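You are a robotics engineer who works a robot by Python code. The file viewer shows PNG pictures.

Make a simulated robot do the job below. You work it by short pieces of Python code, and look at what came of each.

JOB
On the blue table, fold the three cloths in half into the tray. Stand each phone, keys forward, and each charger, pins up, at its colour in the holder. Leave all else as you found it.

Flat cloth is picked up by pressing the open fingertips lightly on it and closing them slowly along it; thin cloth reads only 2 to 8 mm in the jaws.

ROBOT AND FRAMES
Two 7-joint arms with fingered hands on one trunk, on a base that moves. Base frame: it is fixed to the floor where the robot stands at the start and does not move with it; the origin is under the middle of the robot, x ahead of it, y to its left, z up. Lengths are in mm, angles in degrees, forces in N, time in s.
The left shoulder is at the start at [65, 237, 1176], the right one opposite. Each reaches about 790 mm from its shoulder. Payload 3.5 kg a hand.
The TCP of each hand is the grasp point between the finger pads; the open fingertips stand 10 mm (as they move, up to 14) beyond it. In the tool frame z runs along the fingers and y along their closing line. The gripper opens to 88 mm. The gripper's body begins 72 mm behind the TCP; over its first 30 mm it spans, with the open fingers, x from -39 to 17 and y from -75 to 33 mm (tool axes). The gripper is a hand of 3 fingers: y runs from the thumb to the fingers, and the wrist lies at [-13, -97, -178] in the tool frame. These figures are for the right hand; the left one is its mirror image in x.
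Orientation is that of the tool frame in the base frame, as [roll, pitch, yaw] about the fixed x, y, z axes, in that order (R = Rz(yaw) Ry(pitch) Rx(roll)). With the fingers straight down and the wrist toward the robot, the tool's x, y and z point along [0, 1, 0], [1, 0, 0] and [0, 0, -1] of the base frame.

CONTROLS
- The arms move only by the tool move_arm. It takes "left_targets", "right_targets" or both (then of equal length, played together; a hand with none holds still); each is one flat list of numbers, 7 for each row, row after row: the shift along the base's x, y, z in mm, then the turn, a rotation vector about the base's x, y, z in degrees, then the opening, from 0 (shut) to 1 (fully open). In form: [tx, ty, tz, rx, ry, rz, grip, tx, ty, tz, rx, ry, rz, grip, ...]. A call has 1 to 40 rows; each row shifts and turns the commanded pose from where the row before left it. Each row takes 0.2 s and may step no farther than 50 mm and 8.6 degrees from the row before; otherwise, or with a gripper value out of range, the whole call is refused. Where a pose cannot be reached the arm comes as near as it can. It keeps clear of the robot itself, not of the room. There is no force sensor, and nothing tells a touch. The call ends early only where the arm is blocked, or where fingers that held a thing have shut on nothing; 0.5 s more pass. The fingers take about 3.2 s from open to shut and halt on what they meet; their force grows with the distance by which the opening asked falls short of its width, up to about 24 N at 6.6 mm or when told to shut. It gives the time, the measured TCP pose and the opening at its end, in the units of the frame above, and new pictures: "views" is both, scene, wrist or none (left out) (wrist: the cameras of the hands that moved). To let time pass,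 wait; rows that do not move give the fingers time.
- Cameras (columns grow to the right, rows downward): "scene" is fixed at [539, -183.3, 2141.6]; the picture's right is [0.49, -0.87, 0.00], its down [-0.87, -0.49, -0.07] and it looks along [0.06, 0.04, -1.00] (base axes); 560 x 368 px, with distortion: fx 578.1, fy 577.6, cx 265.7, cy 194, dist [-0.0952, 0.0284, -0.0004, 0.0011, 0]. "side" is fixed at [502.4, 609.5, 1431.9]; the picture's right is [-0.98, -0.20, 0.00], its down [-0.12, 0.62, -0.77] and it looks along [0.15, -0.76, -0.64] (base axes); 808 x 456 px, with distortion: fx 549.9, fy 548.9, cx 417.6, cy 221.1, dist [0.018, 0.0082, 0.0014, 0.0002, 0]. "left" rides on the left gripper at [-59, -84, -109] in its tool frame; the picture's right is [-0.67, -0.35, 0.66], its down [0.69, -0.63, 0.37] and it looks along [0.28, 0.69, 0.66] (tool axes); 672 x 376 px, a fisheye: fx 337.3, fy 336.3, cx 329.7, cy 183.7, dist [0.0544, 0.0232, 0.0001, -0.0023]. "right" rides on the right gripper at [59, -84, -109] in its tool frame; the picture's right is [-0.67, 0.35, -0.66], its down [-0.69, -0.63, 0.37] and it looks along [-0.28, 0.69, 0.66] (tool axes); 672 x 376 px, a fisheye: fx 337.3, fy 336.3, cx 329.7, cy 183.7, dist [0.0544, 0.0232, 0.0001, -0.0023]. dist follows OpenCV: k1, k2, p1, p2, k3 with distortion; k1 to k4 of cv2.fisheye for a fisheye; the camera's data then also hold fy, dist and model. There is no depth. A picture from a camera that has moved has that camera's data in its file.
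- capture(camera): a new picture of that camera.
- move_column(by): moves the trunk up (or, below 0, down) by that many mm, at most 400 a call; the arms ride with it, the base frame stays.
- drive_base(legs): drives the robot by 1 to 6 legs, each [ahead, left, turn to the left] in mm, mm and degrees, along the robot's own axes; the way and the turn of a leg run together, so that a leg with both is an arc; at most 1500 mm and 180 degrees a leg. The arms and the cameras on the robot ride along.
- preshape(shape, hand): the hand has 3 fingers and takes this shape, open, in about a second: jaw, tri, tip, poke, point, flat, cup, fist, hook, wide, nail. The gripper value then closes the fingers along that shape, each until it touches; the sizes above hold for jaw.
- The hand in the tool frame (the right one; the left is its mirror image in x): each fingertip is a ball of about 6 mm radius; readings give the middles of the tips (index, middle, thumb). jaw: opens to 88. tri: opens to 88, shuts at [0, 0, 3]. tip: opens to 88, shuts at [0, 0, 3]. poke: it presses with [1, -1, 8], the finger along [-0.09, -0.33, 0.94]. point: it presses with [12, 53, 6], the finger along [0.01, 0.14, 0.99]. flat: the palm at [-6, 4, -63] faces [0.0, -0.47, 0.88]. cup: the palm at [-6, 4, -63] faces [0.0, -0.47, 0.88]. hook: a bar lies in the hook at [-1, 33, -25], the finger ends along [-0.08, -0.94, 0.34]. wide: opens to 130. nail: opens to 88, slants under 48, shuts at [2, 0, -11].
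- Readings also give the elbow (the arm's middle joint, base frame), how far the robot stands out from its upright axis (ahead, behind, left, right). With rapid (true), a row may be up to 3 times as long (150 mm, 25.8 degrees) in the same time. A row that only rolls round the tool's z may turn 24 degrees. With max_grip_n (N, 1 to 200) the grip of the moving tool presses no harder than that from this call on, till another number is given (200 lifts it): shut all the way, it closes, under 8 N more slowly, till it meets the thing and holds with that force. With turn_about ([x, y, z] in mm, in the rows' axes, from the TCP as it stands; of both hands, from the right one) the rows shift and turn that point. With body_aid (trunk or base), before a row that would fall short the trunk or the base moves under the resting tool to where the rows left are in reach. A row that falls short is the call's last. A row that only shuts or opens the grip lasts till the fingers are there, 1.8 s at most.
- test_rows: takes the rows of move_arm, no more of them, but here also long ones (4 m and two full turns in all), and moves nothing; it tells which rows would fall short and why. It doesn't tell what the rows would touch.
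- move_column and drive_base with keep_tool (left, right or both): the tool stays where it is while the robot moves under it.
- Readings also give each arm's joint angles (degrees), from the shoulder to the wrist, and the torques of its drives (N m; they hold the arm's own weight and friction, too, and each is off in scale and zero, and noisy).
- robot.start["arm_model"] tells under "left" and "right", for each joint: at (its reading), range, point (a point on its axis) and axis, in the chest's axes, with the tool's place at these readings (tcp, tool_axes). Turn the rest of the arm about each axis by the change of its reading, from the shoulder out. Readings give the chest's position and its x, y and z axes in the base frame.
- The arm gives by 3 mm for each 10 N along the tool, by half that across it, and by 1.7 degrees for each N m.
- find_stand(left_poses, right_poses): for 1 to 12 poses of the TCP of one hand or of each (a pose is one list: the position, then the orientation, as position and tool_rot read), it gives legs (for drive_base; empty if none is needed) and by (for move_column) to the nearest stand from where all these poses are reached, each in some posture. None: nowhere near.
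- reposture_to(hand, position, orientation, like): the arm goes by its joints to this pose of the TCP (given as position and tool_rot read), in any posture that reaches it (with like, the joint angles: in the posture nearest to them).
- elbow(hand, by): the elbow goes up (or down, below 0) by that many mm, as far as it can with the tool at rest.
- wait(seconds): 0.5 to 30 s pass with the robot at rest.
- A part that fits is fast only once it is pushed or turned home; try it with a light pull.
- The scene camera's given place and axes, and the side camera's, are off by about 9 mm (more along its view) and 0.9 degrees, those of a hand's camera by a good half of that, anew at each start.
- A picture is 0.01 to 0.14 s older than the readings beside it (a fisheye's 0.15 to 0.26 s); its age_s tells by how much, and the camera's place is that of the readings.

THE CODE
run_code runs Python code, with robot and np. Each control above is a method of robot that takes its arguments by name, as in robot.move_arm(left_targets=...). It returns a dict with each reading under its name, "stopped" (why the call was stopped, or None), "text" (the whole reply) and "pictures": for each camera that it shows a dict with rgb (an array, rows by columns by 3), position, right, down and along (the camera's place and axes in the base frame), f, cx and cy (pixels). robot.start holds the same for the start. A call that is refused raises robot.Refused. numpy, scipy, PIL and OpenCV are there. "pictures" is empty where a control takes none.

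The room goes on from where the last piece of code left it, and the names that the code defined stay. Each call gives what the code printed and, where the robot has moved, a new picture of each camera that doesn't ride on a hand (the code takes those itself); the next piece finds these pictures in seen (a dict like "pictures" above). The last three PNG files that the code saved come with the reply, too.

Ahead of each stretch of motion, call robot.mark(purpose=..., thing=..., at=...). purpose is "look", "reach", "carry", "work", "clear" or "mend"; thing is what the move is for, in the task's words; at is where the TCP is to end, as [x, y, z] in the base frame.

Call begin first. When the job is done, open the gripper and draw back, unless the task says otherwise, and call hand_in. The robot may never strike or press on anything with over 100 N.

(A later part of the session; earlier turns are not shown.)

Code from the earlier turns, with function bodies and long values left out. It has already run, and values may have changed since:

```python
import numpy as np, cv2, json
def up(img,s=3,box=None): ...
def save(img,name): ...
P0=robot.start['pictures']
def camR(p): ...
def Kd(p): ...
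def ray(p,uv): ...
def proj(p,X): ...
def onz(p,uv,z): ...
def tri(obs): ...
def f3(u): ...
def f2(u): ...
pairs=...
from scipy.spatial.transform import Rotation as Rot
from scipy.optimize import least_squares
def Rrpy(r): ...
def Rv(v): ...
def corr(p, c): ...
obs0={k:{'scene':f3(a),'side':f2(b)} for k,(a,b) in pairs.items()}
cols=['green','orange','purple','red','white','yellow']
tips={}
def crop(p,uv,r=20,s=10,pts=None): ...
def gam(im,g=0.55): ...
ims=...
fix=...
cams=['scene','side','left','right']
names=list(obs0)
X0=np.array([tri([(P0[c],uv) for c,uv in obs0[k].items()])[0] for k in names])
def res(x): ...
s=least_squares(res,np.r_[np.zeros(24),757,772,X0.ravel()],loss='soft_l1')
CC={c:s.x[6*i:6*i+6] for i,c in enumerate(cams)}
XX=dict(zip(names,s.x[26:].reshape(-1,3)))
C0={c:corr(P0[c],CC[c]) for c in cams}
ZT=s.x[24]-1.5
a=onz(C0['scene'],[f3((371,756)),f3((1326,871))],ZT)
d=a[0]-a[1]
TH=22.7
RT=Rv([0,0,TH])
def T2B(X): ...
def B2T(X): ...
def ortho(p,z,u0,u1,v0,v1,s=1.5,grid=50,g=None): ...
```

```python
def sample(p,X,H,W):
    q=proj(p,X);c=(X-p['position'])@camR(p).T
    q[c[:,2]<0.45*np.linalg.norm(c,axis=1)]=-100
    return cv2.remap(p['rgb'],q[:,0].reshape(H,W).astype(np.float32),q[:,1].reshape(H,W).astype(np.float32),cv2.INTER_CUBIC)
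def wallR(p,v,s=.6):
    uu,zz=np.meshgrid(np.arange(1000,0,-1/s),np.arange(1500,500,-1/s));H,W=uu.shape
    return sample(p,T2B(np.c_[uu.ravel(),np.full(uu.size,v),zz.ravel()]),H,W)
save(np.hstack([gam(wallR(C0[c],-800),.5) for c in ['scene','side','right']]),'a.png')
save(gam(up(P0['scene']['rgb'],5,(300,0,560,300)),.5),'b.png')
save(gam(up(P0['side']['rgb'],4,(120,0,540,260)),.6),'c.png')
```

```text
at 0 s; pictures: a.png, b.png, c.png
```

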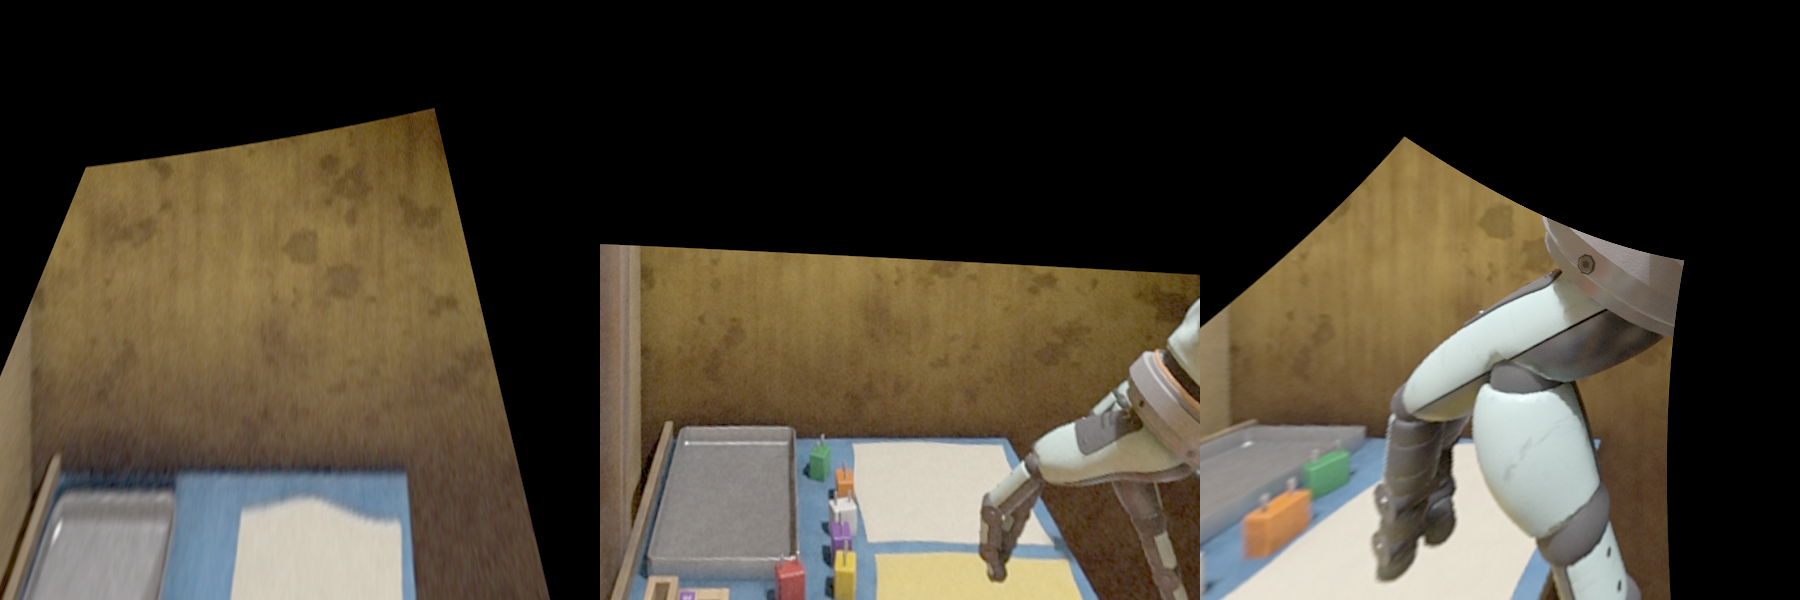

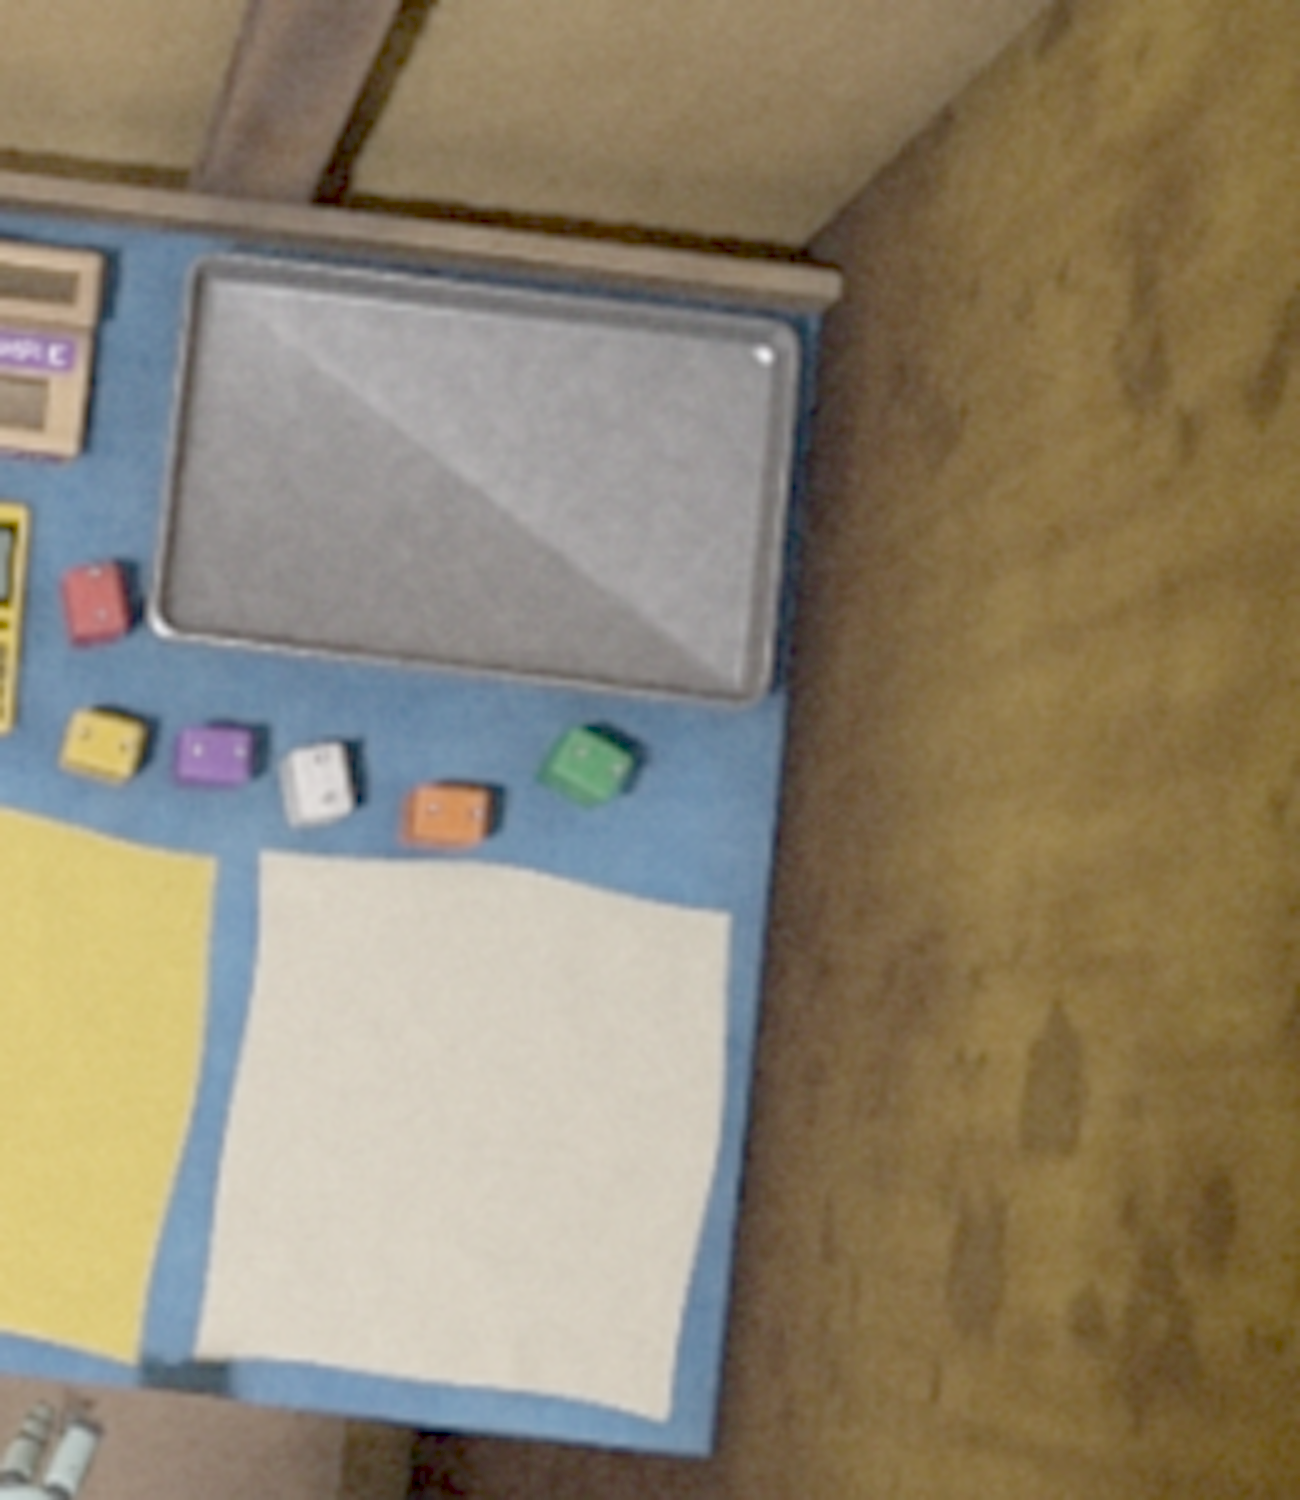

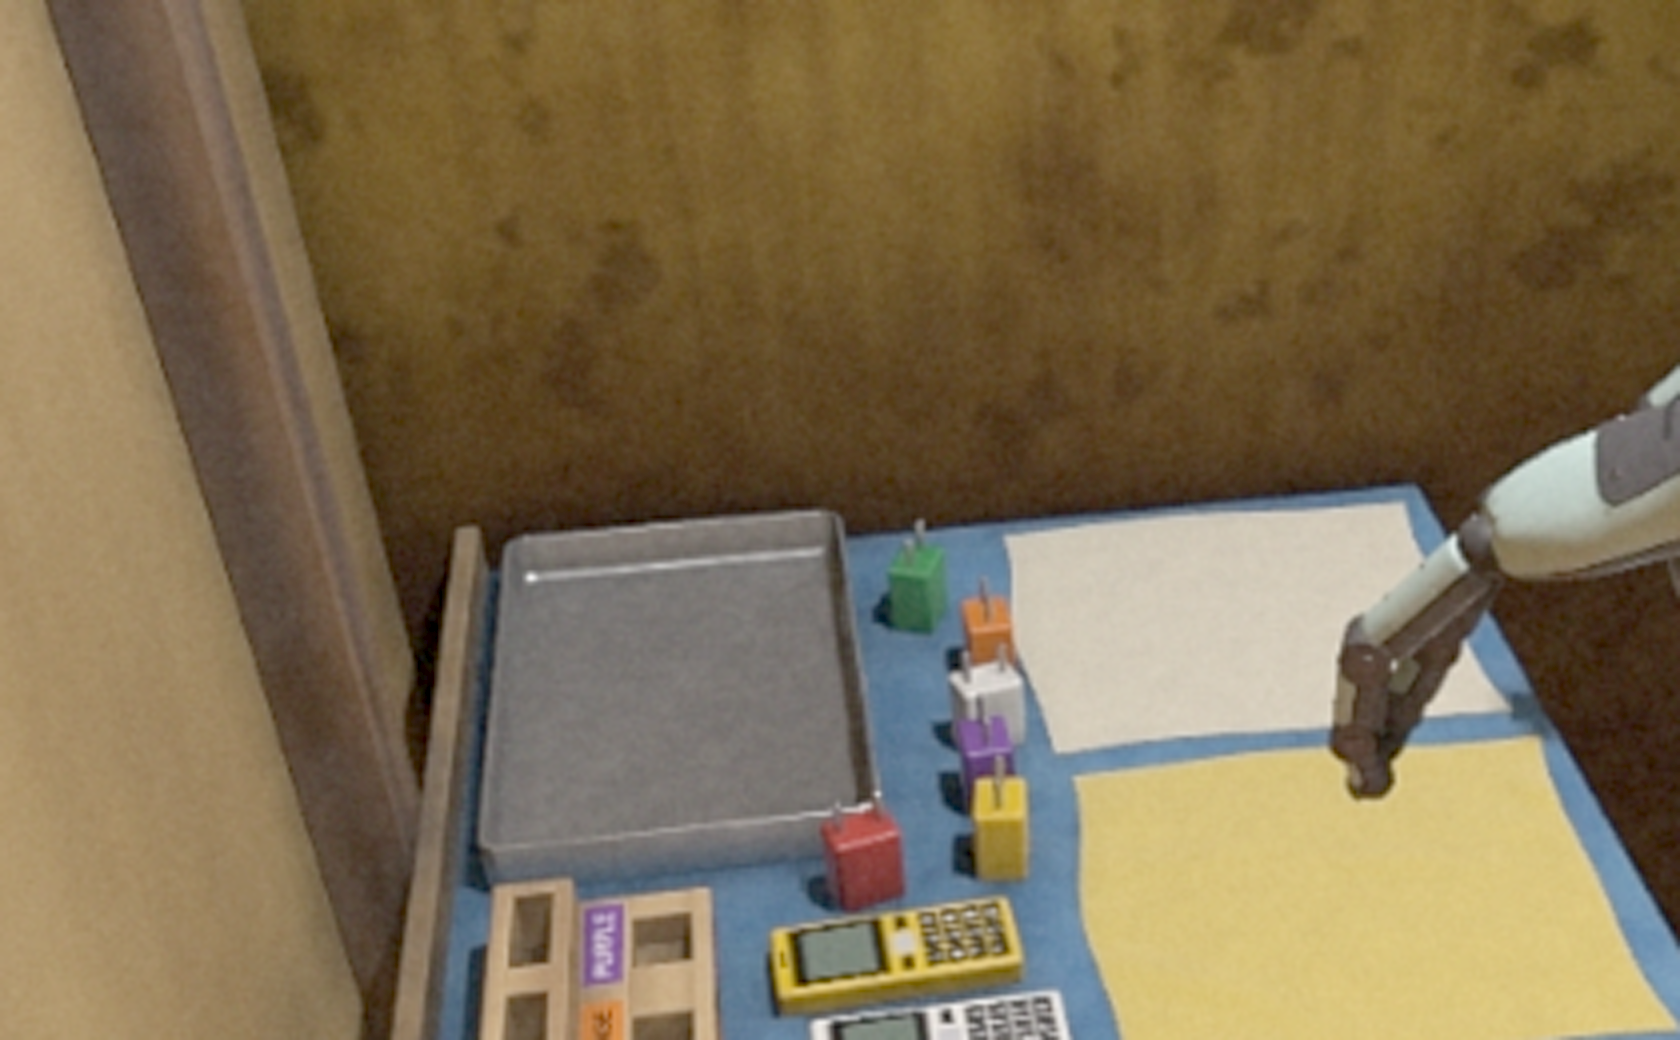

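```python
def sc5(u): return (np.array(u)+.5)/5-.5+[300,0]
def sd4(u): return (np.array(u)+.5)/4-.5+[120,0]
def T(o):
    X,e=tri(o);return B2T(X),e
print('stain',T([(C0['scene'],sc5((1053,1090))),(C0['right'],f2((1283,232)))]))
print('stain2',T([(C0['scene'],sc5((975,1255))),(C0['side'],sd4((1262,25)))]))
print('stain3',T([(C0['scene'],sc5((1187,432))),(C0['side'],sd4((510,232)))]))
print('rail end',T([(C0['scene'],sc5((838,282))),(C0['side'],sd4((468,529)))]))
print('tray NR',T([(C0['scene'],sc5((762,695))),(C0['side'],sd4((836,514)))]))
print('tray FR',T([(C0['scene'],sc5((793,332))),(C0['side'],sd4((510,541)))]))
print('tray FL',T([(C0['scene'],sc5((196,263))),(C0['side'],sd4((484,846)))]))
print('tray NL',T([(C0['scene'],sc5((157,627))),(C0['side'],sd4((877,798)))]))
print('holder back R',T([(C0['scene'],sc5((104,252))),(C0['side'],sd4((494,885)))]))
print('holder front R',T([(C0['scene'],sc5((79,455))),(C0['side'],sd4((710,888)))]))
print('yellow ch',T([(C0['scene'],sc5((103,742))),(C0['side'],sd4((1001,795)))]))
print('green ch',T([(C0['scene'],sc5((594,762))),(C0['side'],sd4((917,558)))]))
# wall corner and post: vertical lines -> intersect the planes
def vline(o):
    A=[];b=[]
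    for p,uv in o:
        v=ray(p,uv)[0];n=np.array([-v[1],v[0]]);n/=np.linalg.norm(n);A.append(n);b.append(n@p['position'][:2])
    return B2T(np.r_[np.linalg.lstsq(np.array(A),np.array(b),rcond=None)[0],0])
print('corner',vline([(C0['scene'],sc5((950,110))),(C0['side'],sd4((330,340)))]))
print('post L front',vline([(C0['scene'],sc5((240,60))),(C0['side'],sd4((255,300)))]))
for u in [900,920,940,950]:
    v=ray(C0['side'],sd4((160,340)))[0];v=B2T(v);o=B2T(C0['side']['position']);print(u,o+v*(u-o[0])/v[0])
print(B2T(C0['side']['position']),B2T(C0['scene']['position']))
```

```text
stain (array([ 492.4, -784.7, 1129.3]), [array([0.4, 0.8]), array([-0.7, -1.1])])
stain2 (array([ 432.2, -789.1, 1056.7]), [array([-0.3,  0.7]), array([-0.7, -0.1])])
stain3 (array([ 821.5, -905.8,  920.1]), [array([  2.1, -10. ]), array([9.8, 2.1])])
rail end (array([ 882.5, -778. ,  809.1]), [array([-0.1,  0.5]), array([-0.5, -0.1])])
tray NR (array([ 680.7, -759.4,  808.6]), [array([-0.3,  0.9]), array([-1. , -0.2])])
tray FR (array([ 857.3, -758.9,  809.2]), [array([ 0.1, -0.2]), array([0.3, 0.1])])
tray FL (array([ 856.3, -475.7,  809.9]), [array([ 0.1, -0.5]), array([0.7, 0.1])])
tray NL (array([ 679.5, -475.8,  813.1]), [array([-0.1,  0.3]), array([-0.3, -0. ])])
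holder back R (array([ 850.2, -431.6,  821.4]), [array([-0.1,  0.6]), array([-0.8, -0.1])])
holder front R (array([ 758.1, -431.4,  805.8]), [array([-0. ,  0.1]), array([-0.1, -0. ])])
yellow ch (array([ 622.6, -456.6,  820.9]), [array([-0.,  0.]), array([-0., -0.])])
green ch (array([ 639.9, -682. ,  819.6]), [array([-0.1,  0.2]), array([-0.2, -0. ])])
corner [ 930.4 -788.9    0. ]
post L front [ 889.7 -472.2    0. ]
900 [ 900.  -373.4 1106.9]
920 [ 920.  -446.9 1075.1]
940 [ 940.  -520.5 1043.3]
950 [ 950.  -557.3 1027.4]
[ 699.   365.7 1426.5] [ 424.6 -375.8 2136.5]
at 0 s; pictures: none, as the robot has not moved
```

```python
AM=robot.start['arm_model']
def rpy(R): return Rot.from_matrix(R).as_euler('xyz',degrees=True)
RD=np.array([[0,1,0],[1,0,0],[0,0,-1.]]).T  # tool down, in table axes
def poseB(pT,RTl): return [float(x) for x in np.r_[T2B(pT),rpy(RT@RTl)]]
for name,L,R_ in [('all',[(466,-75,790),(466,-572,790),(830,-535,795),(760,-535,1000)],[(466,-240,790),(466,-732,790),(830,-700,795),(760,-700,1000)]),
 ('tray',[(830,-535,795),(760,-535,1000)],[(830,-700,795),(760,-700,1000)]),
 ('tray near',[(715,-535,795),(830,-535,930)],[(715,-700,795),(830,-700,930)])]:
    r=robot.find_stand(left_poses=[poseB(p,RD) for p in L],right_poses=[poseB(p,RD) for p in R_])
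    print(name,r['text'])
def fk(h,q):
    m=AM[h];R=np.eye(3);t=np.zeros(3);pts=[]
    for i in range(7):
        a=np.array(m['axis'][i]);a=a/np.linalg.norm(a);p=np.array(m['point'][i]);pts.append(R@p+t)
        Ri=Rv(a*(q[i]-m['at'][i]));t=t+R@(p-Ri@p);R=R@Ri
    return R@np.array(m['tcp'])+t,R@np.array(m['tool_axes']).T,np.array(pts)
for h in ['left','right']:
    p,R,pts=fk(h,robot.start[h+'_joint angles']);Rc=np.array(robot.start['chest axes']).T
    print(Rc@p+robot.start['chest position'],pts@Rc.T+robot.start['chest position'])
```

```text
all legs: None
by: None
tray legs: [[375.0, -300.0, 0.0], [0.0, 0.0, 30.0]]
by: -100.0
tray near legs: [[375.0, -300.0, 0.0], [0.0, 0.0, 30.0]]
by: -100.0
[ 494.2  144.9 1104.8] [[  44.8  173.  1166.1]
 [  64.9  236.5 1176.4]
 [ 137.3  286.2 1155.3]
 [ 323.1  383.9 1121. ]
 [ 365.9  315.6 1173.1]
 [ 396.6  157.8 1282.2]
 [ 429.9  157.7 1238.4]]
[ 422.9 -297.8  949.2] [[  44.9 -173.  1166.1]
 [  51.5 -240.1 1166.4]
 [  72.3 -275.4 1085.9]
 [ 148.2 -360.3  906.2]
 [ 221.2 -351.1  967.9]
 [ 325.4 -310.4 1126.8]
 [ 358.7 -310.5 1082.9]]
at 0 s; pictures: scene, side
```

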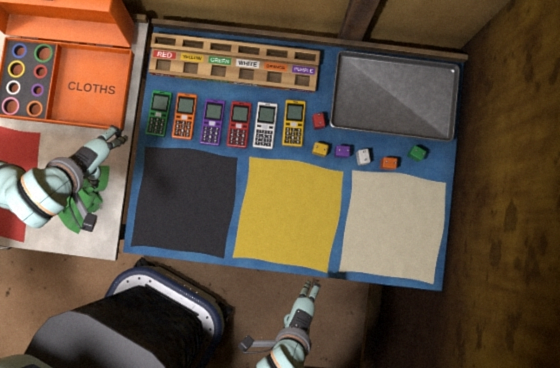

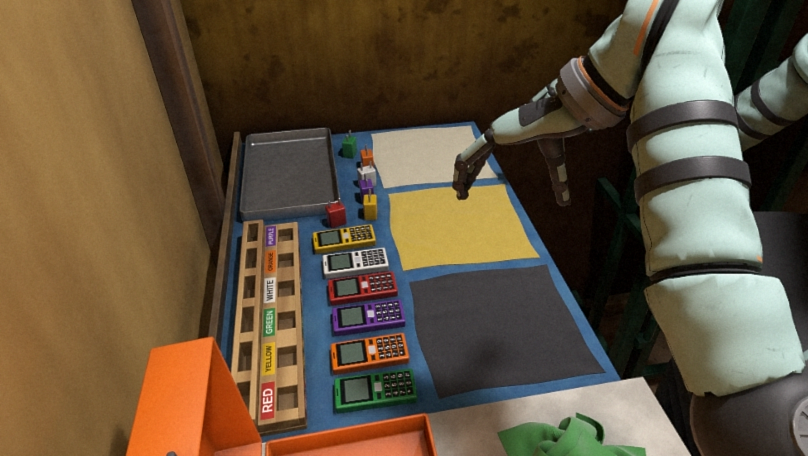

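```python
r=robot.test_rows(right_targets=[100,0,0,0,0,0,1, 200,0,0,0,0,0,1, 100,0,0,0,0,0,1])
print(r)
r=robot.test_rows(right_targets=[50,0,0,0,0,0,1])
print(r)
save(gam(up(P0['right']['rgb'],4,(0,100,440,376)),.4),'a.png')
save(gam(up(P0['scene']['rgb'],5,(0,230,420,368)),.45),'b.png')
save(gam(up(P0['side']['rgb'],3,(500,0,808,456)),.45),'c.png')
```

```text
{'stopped': None, 'text': 'right hand would fall short: row 3 (row 3: the arm is stretched; short by 80.0 mm and 0.0 degrees; no clear posture reaches the last pose from here; it does with the base 100.0 mm ahead and 0.0 to the left and the trunk moved by -150.0; with body_aid the robot looks for a place from which the rows are in reach)\nright fingertips at the last pose, as now bent (base frame): [[873.0, -293.0, 946.0], [874.0, -307.0, 945.0], [774.0, -298.0, 947.0]]', 'right hand would fall short': 'row 3 (row 3: the arm is stretched; short by 80.0 mm and 0.0 degrees; no clear posture reaches the last pose from here; it does with the base 100.0 mm ahead and 0.0 to the left and the trunk moved by -150.0; with body_aid the robot looks for a place from which the rows are in reach)', 'right fingertips at the last pose, as now bent (base frame)': [[873.0, -293.0, 946.0], [874.0, -307.0, 945.0], [774.0, -298.0, 947.0]], 'pictures': {}}
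{'stopped': None, 'text': 'every row is in reach\nright fingertips at the last pose, as now bent (base frame): [[523.0, -293.0, 946.0], [524.0, -307.0, 945.0], [424.0, -298.0, 947.0]]', 'every row is in reach': '', 'right fingertips at the last pose, as now bent (base frame)': [[523.0, -293.0, 946.0], [524.0, -307.0, 945.0], [424.0, -298.0, 947.0]], 'pictures': {}}
at 0 s; pictures: scene, side, a.png, c.png
```

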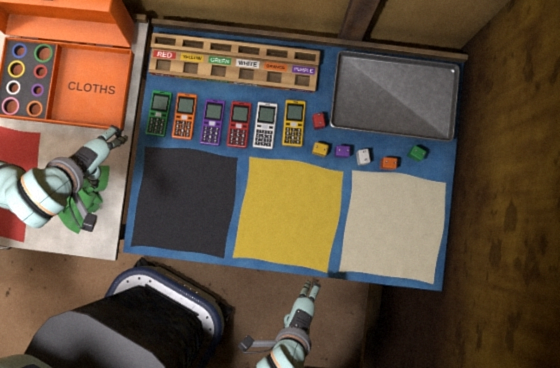

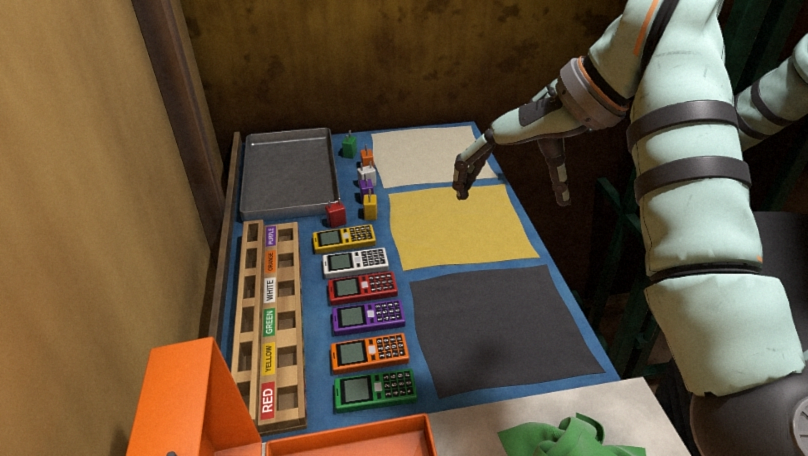

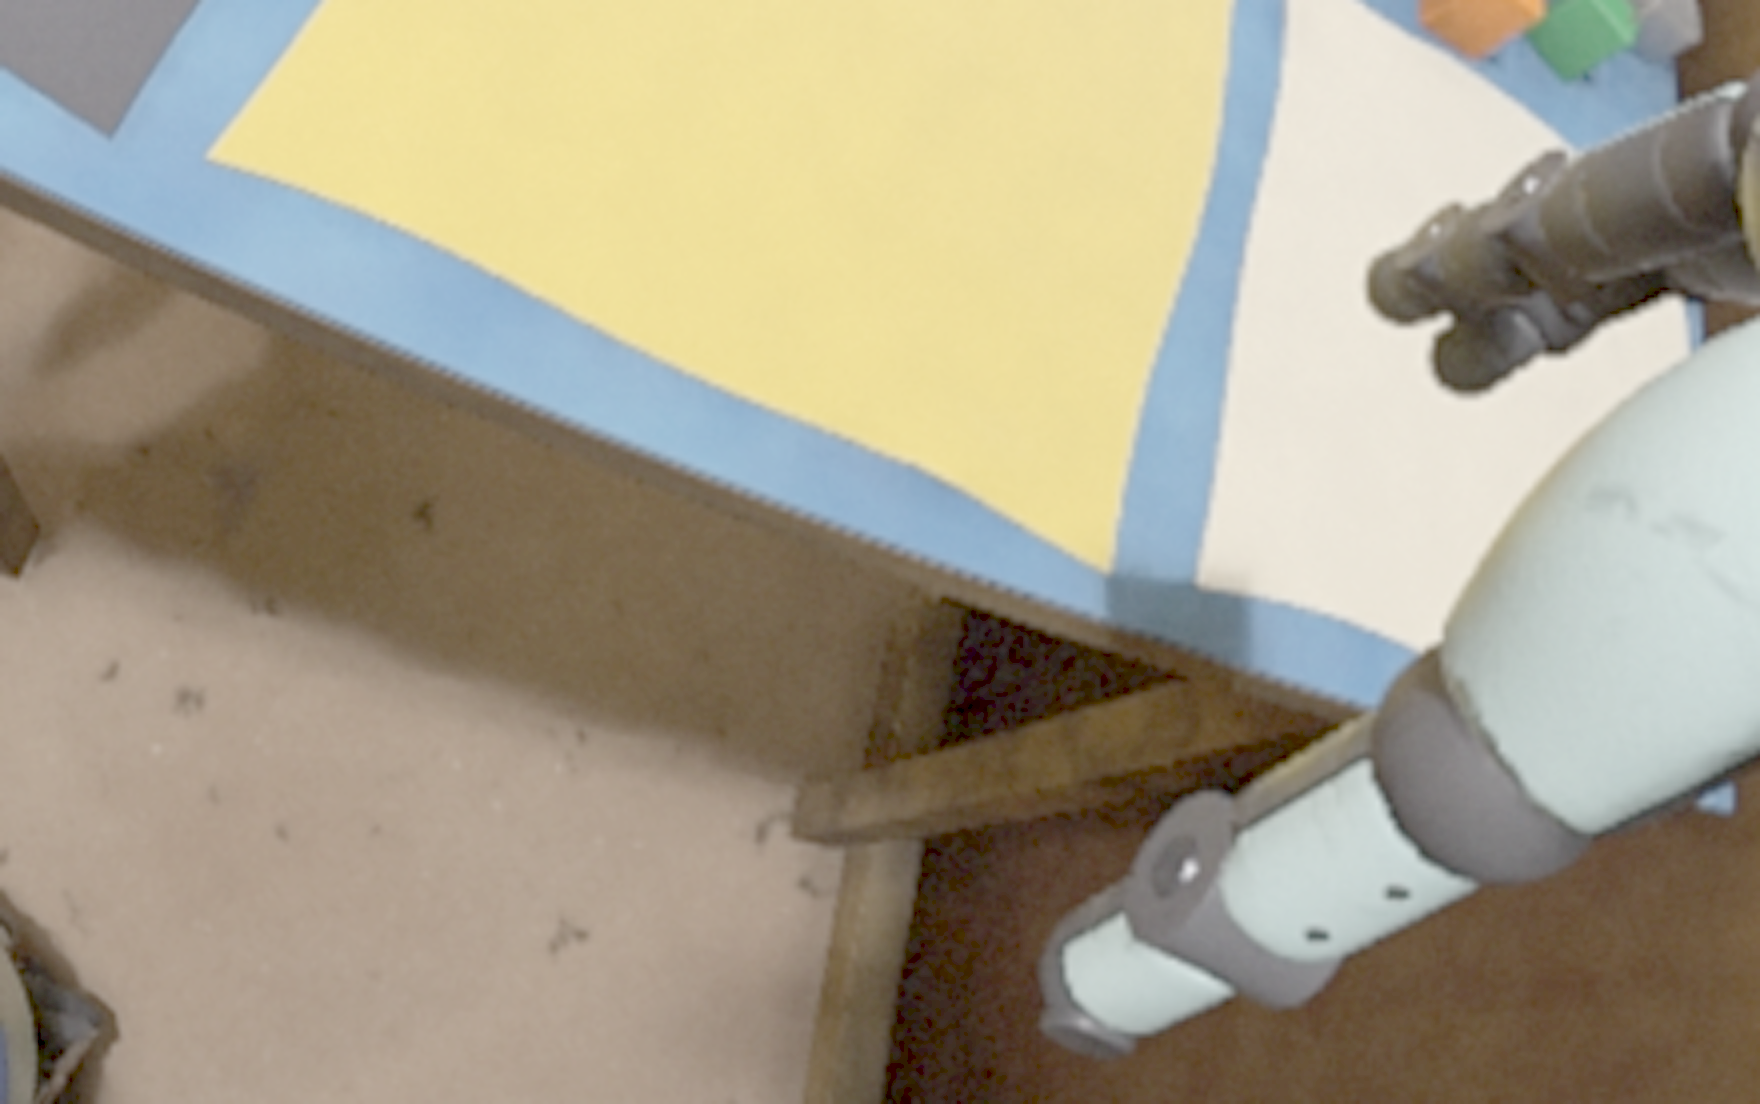

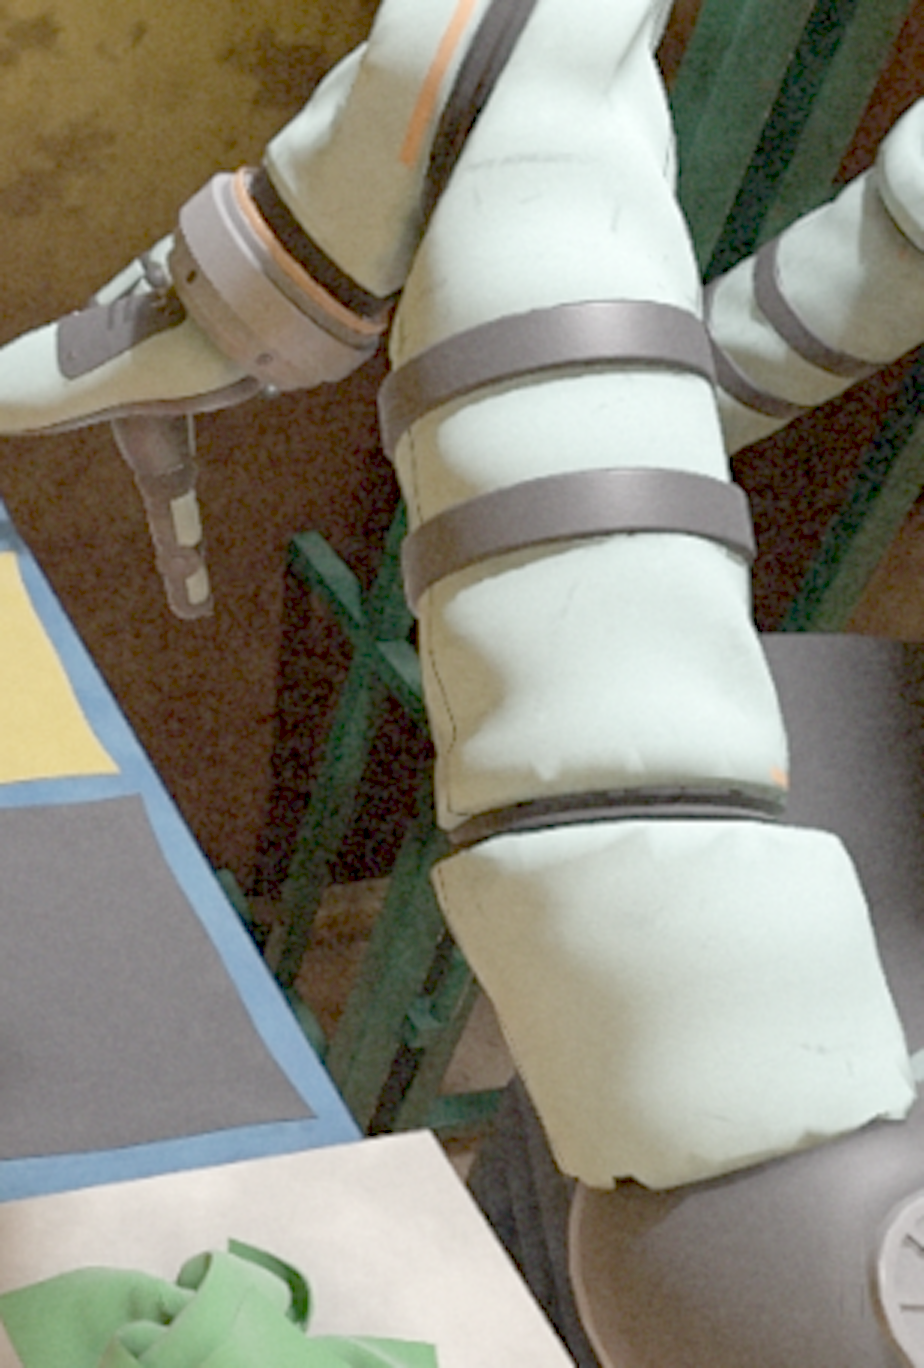

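```python
def sd3(u): return (np.array(u)+.5)/3-.5+[500,0]
for nm,px in [('foot',(330,1120)),('foot2',(480,1100)),('top',(305,540)),('wallfoot',(330,885)),('x',(230,880)),('up',(720,20)),('up2',(800,620))]:
    v=B2T(ray(C0['side'],sd3(px))[0]);o=B2T(C0['side']['position'])
    print(nm,'floor',o+v*(0-o[2])/v[2],'wall',o+v*(-787-o[1])/v[1],'v-500',o+v*(-500-o[1])/v[1])
def rc4(u): return (np.array(u)+.5)/4-.5+[0,100]
print('leg',B2T(onz(C0['right'],[rc4((795,835)),rc4((795,785)),rc4((115,1030)),rc4((20,570)),rc4((830,1000))],0)))
save(gam(up(P0['scene']['rgb'],5,(0,230,330,368)),.45),'b.png')
save(gam(up(P0['side']['rgb'],3,(540,0,808,456)),.33),'c.png')
```

```text
foot floor [ -91.1 -532.5    0. ] wall [-314.9 -787.  -404.1] v-500 [ -62.5 -500.    51.6]
foot2 floor [-255.4 -527.     0. ] wall [-533.4 -787.  -415.4] v-500 [-226.6 -500.    43.2]
top floor [ -541.5 -1518.9     0. ] wall [ -59.8 -787.   554. ] v-500 [ 129.2 -500.   771.2]
wallfoot floor [-244.6 -839.7    0. ] wall [-203.3 -787.    62.3] v-500 [  21.3 -500.   402. ]
x floor [-131.6 -869.2    0. ] wall [ -76.3 -787.    94.9] v-500 [ 116.7 -500.   426.4]
up floor [-2738.1 -3613.      0. ] wall [-296.8 -787.  1013.2] v-500 [ -48.9 -500.  1116.1]
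up2 floor [-1142.6 -1200.2     0. ] wall [-656.6 -787.   376.4] v-500 [-319.1 -500.   637.9]
leg [[ 373.5 -704.6    0. ]
 [ 412.4 -696.4    0. ]
 [ 119.2 -267.1    0. ]
 [ 381.3 -110.6    0. ]
 [ 252.1 -757.4    0. ]]
at 0 s; pictures: b.png, c.png
```

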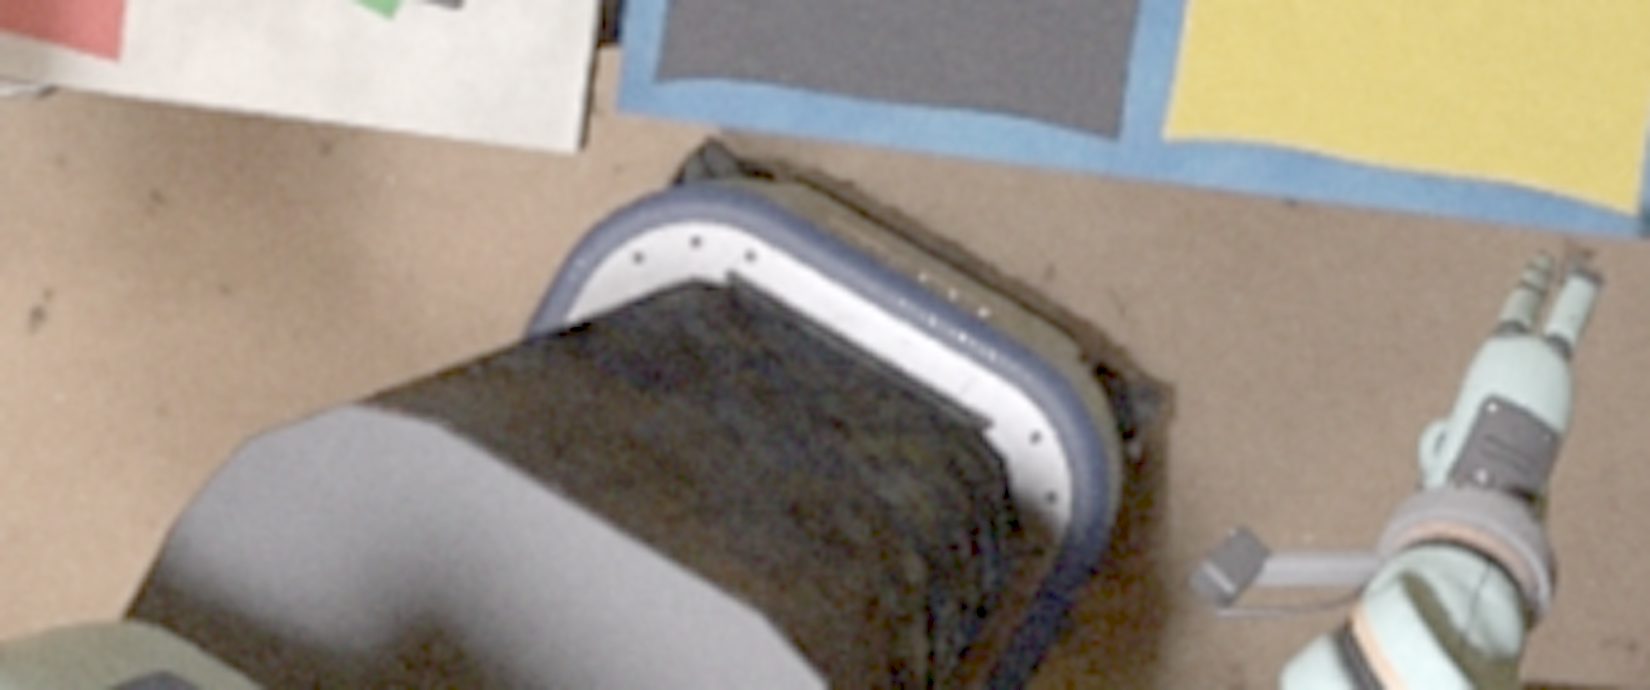

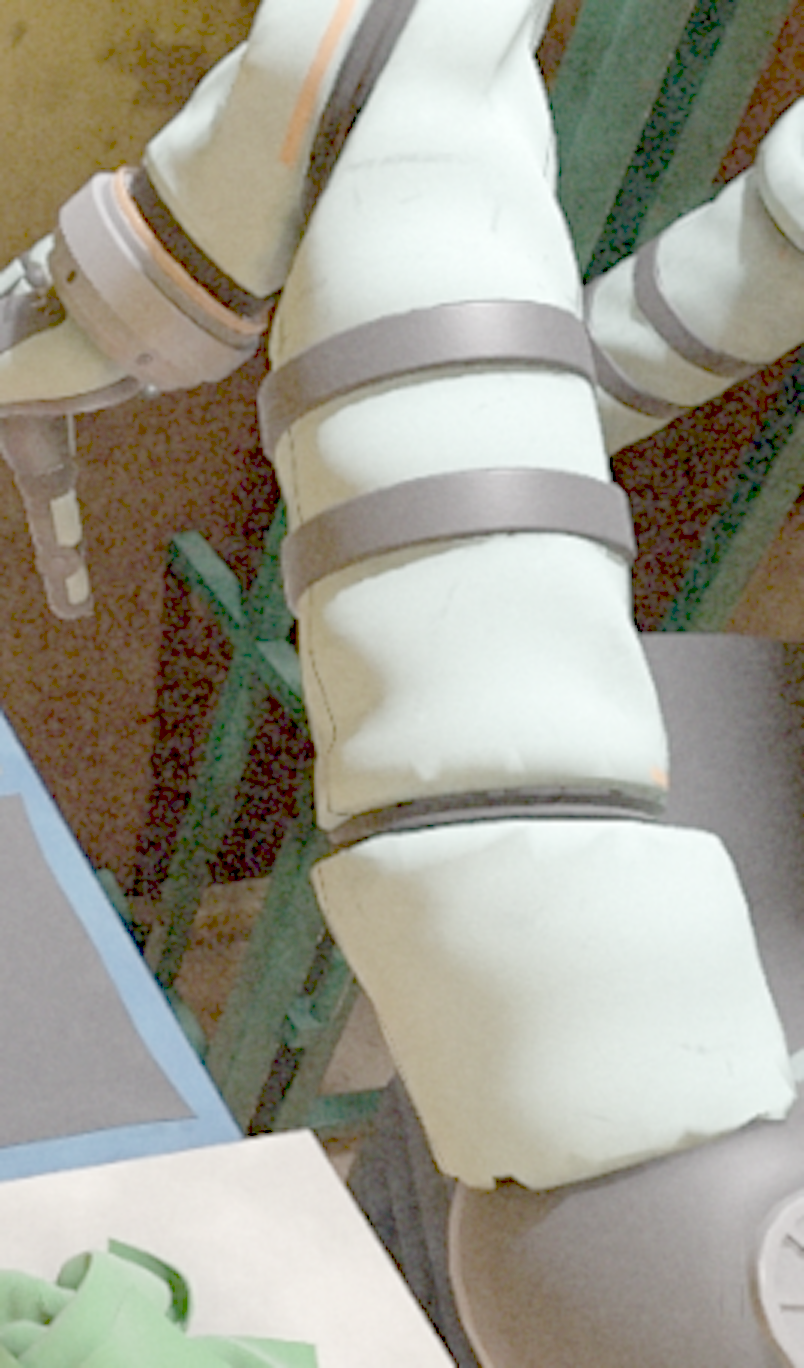

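```python
def sc5b(u): return (np.array(u)+.5)/5-.5+[0,230]
for nm,pp in [('grey',[(430,420),(760,610),(350,405),(250,440),(825,690)]),('skirt',[(730,275),(992,425)]),('screws',[(750,257),(1035,437),(637,258),(1050,497)]),('wheel',[(712,143),(1172,385)])]:
    for z in [0,100,200,300,400,500,600,700,800,900]:
        print(nm,z,onz(C0['scene'],[sc5b(q) for q in pp],z)[:,:2].round().tolist())
# grey edge in the side picture
for px in [(645,635),(800,640),(350,1180),(400,1075),(470,1350)]:
    uv=(np.array(px)+.5)/3-.5+[540,0];v=ray(C0['side'],uv)[0];o=C0['side']['position']
    print(px,[(o+v*(y-o[1])/v[1]).round().tolist() for y in [150,0,-150]])
```

```text
grey 0 [[-84.0, 277.0], [-81.0, -8.0], [-105.0, 335.0], [-167.0, 389.0], [-108.0, -79.0]]
grey 100 [[-55.0, 255.0], [-52.0, -16.0], [-75.0, 311.0], [-134.0, 362.0], [-77.0, -84.0]]
grey 200 [[-26.0, 234.0], [-23.0, -24.0], [-45.0, 287.0], [-101.0, 335.0], [-47.0, -89.0]]
grey 300 [[3.0, 212.0], [6.0, -33.0], [-15.0, 263.0], [-68.0, 309.0], [-17.0, -94.0]]
grey 400 [[32.0, 191.0], [35.0, -41.0], [15.0, 238.0], [-35.0, 282.0], [13.0, -98.0]]
grey 500 [[61.0, 169.0], [64.0, -49.0], [45.0, 214.0], [-2.0, 255.0], [43.0, -103.0]]
grey 600 [[90.0, 148.0], [93.0, -57.0], [75.0, 190.0], [31.0, 228.0], [73.0, -108.0]]
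grey 700 [[119.0, 126.0], [122.0, -65.0], [105.0, 166.0], [64.0, 202.0], [104.0, -113.0]]
grey 800 [[148.0, 105.0], [151.0, -73.0], [135.0, 141.0], [96.0, 175.0], [134.0, -118.0]]
grey 900 [[177.0, 83.0], [179.0, -82.0], [165.0, 117.0], [129.0, 148.0], [164.0, -123.0]]
skirt 0 [[123.0, 134.0], [125.0, -90.0]]
skirt 100 [[142.0, 119.0], [144.0, -94.0]]
skirt 200 [[162.0, 104.0], [163.0, -99.0]]
skirt 300 [[181.0, 90.0], [182.0, -103.0]]
skirt 400 [[201.0, 75.0], [202.0, -107.0]]
skirt 500 [[220.0, 60.0], [221.0, -112.0]]
skirt 600 [[239.0, 45.0], [240.0, -116.0]]
skirt 700 [[259.0, 30.0], [260.0, -120.0]]
skirt 800 [[278.0, 15.0], [279.0, -125.0]]
skirt 900 [[297.0, 1.0], [298.0, -129.0]]
screws 0 [[142.0, 128.0], [133.0, -122.0], [99.0, 201.0], [100.0, -153.0]]
screws 100 [[161.0, 113.0], [152.0, -125.0], [120.0, 183.0], [120.0, -155.0]]
screws 200 [[179.0, 99.0], [171.0, -128.0], [140.0, 165.0], [141.0, -156.0]]
screws 300 [[198.0, 84.0], [189.0, -130.0], [161.0, 147.0], [161.0, -157.0]]
screws 400 [[216.0, 70.0], [208.0, -133.0], [181.0, 129.0], [182.0, -159.0]]
screws 500 [[234.0, 55.0], [227.0, -136.0], [201.0, 111.0], [202.0, -160.0]]
screws 600 [[253.0, 41.0], [246.0, -139.0], [222.0, 93.0], [223.0, -161.0]]
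screws 700 [[271.0, 26.0], [265.0, -142.0], [242.0, 75.0], [243.0, -163.0]]
screws 800 [[290.0, 11.0], [284.0, -145.0], [263.0, 57.0], [263.0, -164.0]]
screws 900 [[308.0, -3.0], [303.0, -147.0], [283.0, 39.0], [284.0, -166.0]]
wheel 0 [[201.0, 195.0], [216.0, -191.0]]
wheel 100 [[217.0, 177.0], [231.0, -190.0]]
wheel 200 [[233.0, 159.0], [246.0, -190.0]]
wheel 300 [[248.0, 142.0], [261.0, -190.0]]
wheel 400 [[264.0, 124.0], [276.0, -189.0]]
wheel 500 [[280.0, 106.0], [291.0, -189.0]]
wheel 600 [[295.0, 89.0], [306.0, -188.0]]
wheel 700 [[311.0, 71.0], [321.0, -188.0]]
wheel 800 [[327.0, 53.0], [336.0, -188.0]]
wheel 900 [[342.0, 36.0], [351.0, -187.0]]
(645, 635) [[279.0, 150.0, 1117.0], [205.0, 0.0, 1015.0], [131.0, -150.0, 914.0]]
(800, 640) [[238.0, 150.0, 1122.0], [151.0, 0.0, 1022.0], [64.0, -150.0, 922.0]]
(350, 1180) [[289.0, 150.0, 828.0], [218.0, 0.0, 632.0], [147.0, -150.0, 435.0]]
(400, 1075) [[288.0, 150.0, 898.0], [218.0, 0.0, 725.0], [147.0, -150.0, 551.0]]
(470, 1350) [[211.0, 150.0, 723.0], [114.0, 0.0, 492.0], [18.0, -150.0, 262.0]]
at 0 s; pictures: none, as the robot has not moved
```

```python
from scipy.spatial.transform import Slerp
from scipy.ndimage import gaussian_filter1d
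S={'r':robot.start}
CMD={}
def meas(h,r=None):
    r=r or S['r'];return B2T(r[h+'_position']),RT.T@Rrpy(r[h+'_tool_rot'])
def sync(h,g=None):
    p,R=meas(h);CMD[h]=(p,R,CMD[h][2] if g is None else g)
sync('left',88);sync('right',88)
def ang(Ra,Rb): return np.degrees(np.linalg.norm(Rot.from_matrix(Rb@Ra.T).as_rotvec()))
def plan(W,step=35,astep=7.5,rnd=12,n=None,ease=True,gstep=5.4):
    """W: {hand:[(p,R,g_mm),...]} same count; returns {hand:[poses]} smooth"""
    hs=list(W);K={h:[CMD[h]]+[(np.array(w[0],float),w[1],w[2]) for w in W[h]] for h in hs};m=len(K[hs[0]])
    steps=np.broadcast_to(step,(m-1,))
    L=[max(max(np.linalg.norm(K[h][i+1][0]-K[h][i][0])/steps[i],ang(K[h][i][1],K[h][i+1][1])/astep,abs(K[h][i+1][2]-K[h][i][2])/gstep if gstep else 0,.05) for h in hs) for i in range(m-1)]
    t=np.r_[0,np.cumsum(L)];Tt=t[-1]
    sig=(0.55 if ease else 0.01); pad=2.2*sig
    N=n or max(1,int(np.ceil(Tt+2*pad*.6)))
    tt=np.linspace(-pad-2,Tt+pad+2,2000);dt=tt[1]-tt[0];ts=np.linspace(-pad*.6,Tt+pad*.6,N+1)[1:]
    out={}
    for h in hs:
        Pp=np.array([k[0] for k in K[h]]);Q=Slerp(t,Rot.from_matrix([k[1] for k in K[h]]))(np.clip(tt,0,Tt)).as_quat()
        for i in range(1,len(Q)):
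            if Q[i]@Q[i-1]<0: Q[i]=-Q[i]
        A=np.c_[np.array([np.interp(tt,t,Pp[:,j]) for j in range(3)]).T,Q]
        if ease: A=gaussian_filter1d(A,sig/dt,axis=0,mode='nearest')
        B=np.array([np.interp(ts,tt,A[:,j]) for j in range(7)]).T
        G=np.interp(ts,t,[k[2] for k in K[h]])
        o=[(b[:3],Rot.from_quat(b[3:]).as_matrix(),g) for b,g in zip(B,G)];o[-1]=K[h][-1];out[h]=o
    return out
def rows(h,poses,start=None):
    p,R,_=start or CMD[h];o=[]
    for q,Q,g in poses:
        o+=list(T2B(np.array(q)-p))+list(T2B(np.degrees(Rot.from_matrix(Q@R.T).as_rotvec())))+[min(1,max(0,g/88))];p,R=np.array(q),Q
    return [float(x) for x in o]
def test(PP):
    r=robot.test_rows(**{h+'_targets':rows(h,PP[h]) for h in PP});print('TEST',len(list(PP.values())[0]),'rows:',[l for l in r['text'].split('\n') if 'fingertips' not in l]);return 'every row is in reach' in r
LOG=[]
def show(r,hs=('left','right')):
    if r['stopped']: print('STOPPED',r['stopped'])
    for h in hs:
        p,R=meas(h,r);print(h,'at',p,'err',p-CMD[h][0],'rot',np.degrees(Rot.from_matrix(R@CMD[h][1].T).as_rotvec()),'open',r[h+'_opening'],'elbow',B2T(r[h+'_elbow']),'q',r[h+'_joint angles'])
        print('   tips',r[h+'_fingertips'],'tq',r[h+'_joint torques'])
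    print('t',r['clock'],'chest',B2T(r['chest position']),'travel',r['trunk travel left (down, up)'])
def run(PP,views='none',quiet=False,**kw):
    n=len(list(PP.values())[0])
    for i in range(0,n,40):
        r=robot.move_arm(**{h+'_targets':rows(h,PP[h][i:i+40]) for h in PP},views=views if i+40>=n else 'none',**kw)
        S['r']=r
        for h in PP: q=PP[h][min(i+40,n)-1];CMD[h]=(np.array(q[0],float),q[1],q[2])
        if r['stopped']: print(r['text']);break
    if not quiet or r['stopped']: show(r,list(PP))
    return r
SHOTS={}
def shot(name,*cs):
    for c in cs:
        r=robot.capture(camera=c);SHOTS[name+'_'+c]=dict(r['pictures'][c],cam=c)
for c in cams: SHOTS['s0_'+c]=dict(P0[c],cam=c)
def cam(k): p=SHOTS[k];return corr(p,CC[p['cam']])
PP=plan({'left':[((466,-67,835),RD,44)],'right':[((420,-285,900),RD,54),((465,-251,835),RD,44)][1:]})
test(PP)
print([np.round(p[0]) for p in PP['right']])
```

```text
TEST 10 rows: ['every row is in reach']
[array([ 286., -431.,  941.]), array([ 305., -411.,  930.]), array([ 327., -389.,  917.]), array([ 349., -367.,  904.]), array([ 371., -345.,  891.]), array([ 393., -323.,  878.]), array([ 415., -301.,  864.]), array([ 437., -279.,  851.]), array([ 457., -259.,  840.]), array([ 465., -251.,  835.])]
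at 0 s; pictures: scene, side
```

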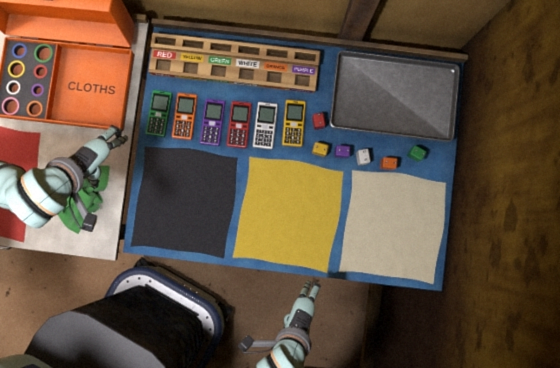

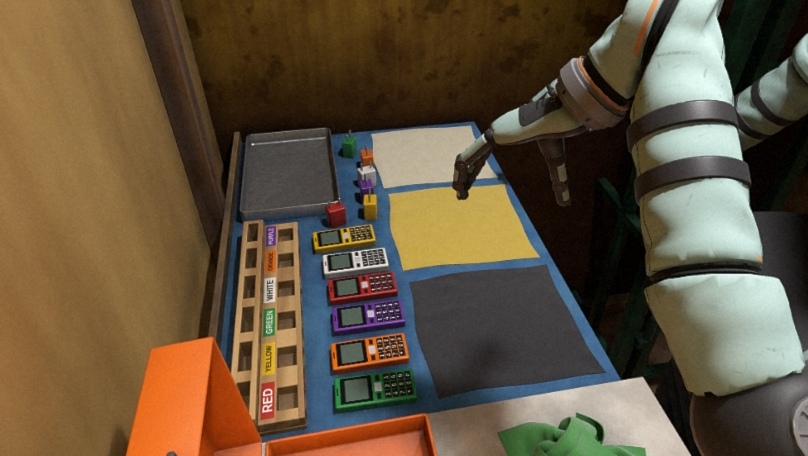

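```python
def mark(purpose,thing,pT): robot.mark(purpose=purpose,thing=thing,at=[float(x) for x in T2B(pT)])
mark('reach','black cloth',(465,-251,791))
r=run(PP)
shot('s1','scene','side','left','right')
save(up(SHOTS['s1_left']['rgb'],2),'a.png');save(up(SHOTS['s1_right']['rgb'],2),'b.png');save(gam(up(SHOTS['s1_side']['rgb'],2),.5),'c.png')
print(r['text'])
```

```text
left at [464.8 -66.5 836.2] err [-1.2  0.5  1.2] rot [-0.  -0.  -0.1] open 43.4 elbow [373.  230.9 971. ] q [43.9, 33.4, -53.7, 114.7, 59.8, -130.4, 134.2]
   tips [[-4.9, 27.9, 3.3], [8.9, 27.5, 3.0], [-0.1, -28.0, 3.6]] tq [11.9, 4.3, 4.54, 4.47, -0.32, -0.32, 0.1]
right at [ 463.9 -250.9  836.1] err [-1.1  0.1  1.1] rot [-0.1 -0.2  0.1] open 42.8 elbow [ 103.9 -337.2  919. ] q [35.9, 12.5, -26.2, 97.3, 43.6, -95.0, 45.7]
   tips [[5.0, 26.7, 2.7], [-9.7, 27.9, 2.5], [0.1, -27.8, 1.6]] tq [10.08, 0.72, 2.52, 5.21, -0.01, 0.24, 0.09]
t 3.1 chest [   8.    -3.  1169.2] travel [-246.0, 209.0]
clock: 3.1
left_position: [454.5, 118.0, 836.2]
left_tool_rot: [180.0, 0.0, 112.6]
left_opening: 43.4
left_shape: jaw
left_fingertips: [[-4.9, 27.9, 3.3], [8.9, 27.5, 3.0], [-0.1, -28.0, 3.6]]
left_joint angles: [43.9, 33.4, -53.7, 114.7, 59.8, -130.4, 134.2]
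left_joint torques: [11.9, 4.3, 4.54, 4.47, -0.32, -0.32, 0.1]
left_elbow: [255.0, 357.0, 971.0]
right_position: [524.8, -52.4, 836.1]
right_tool_rot: [179.8, 0.1, 112.8]
right_opening: 42.8
right_shape: jaw
right_fingertips: [[5.0, 26.7, 2.7], [-9.7, 27.9, 2.5], [0.1, -27.8, 1.6]]
right_joint angles: [35.9, 12.5, -26.2, 97.3, 43.6, -95.0, 45.7]
right_joint torques: [10.08, 0.72, 2.52, 5.21, -0.01, 0.24, 0.09]
right_elbow: [226.0, -271.0, 919.0]
left joints allow a turn about the tool's z of: [330.0, -20.0]
right joints allow a turn about the tool's z of: [50.0, -120.0]
trunk travel left (down, up): [-246.0, 209.0]
robot x, y, heading: [-0.2, -2.1, 0.2]
stands out: [580.0, 260.0, 430.0, 340.0]
chest position: [8.6, 0.3, 1169.2]
chest axes: [[0.9929, 0.0, -0.1194], [0.0, 1.0, -0.0003], [0.1194, 0.0003, 0.9929]]
at 3 s; pictures: scene, side, a.png, b.png, c.png
```

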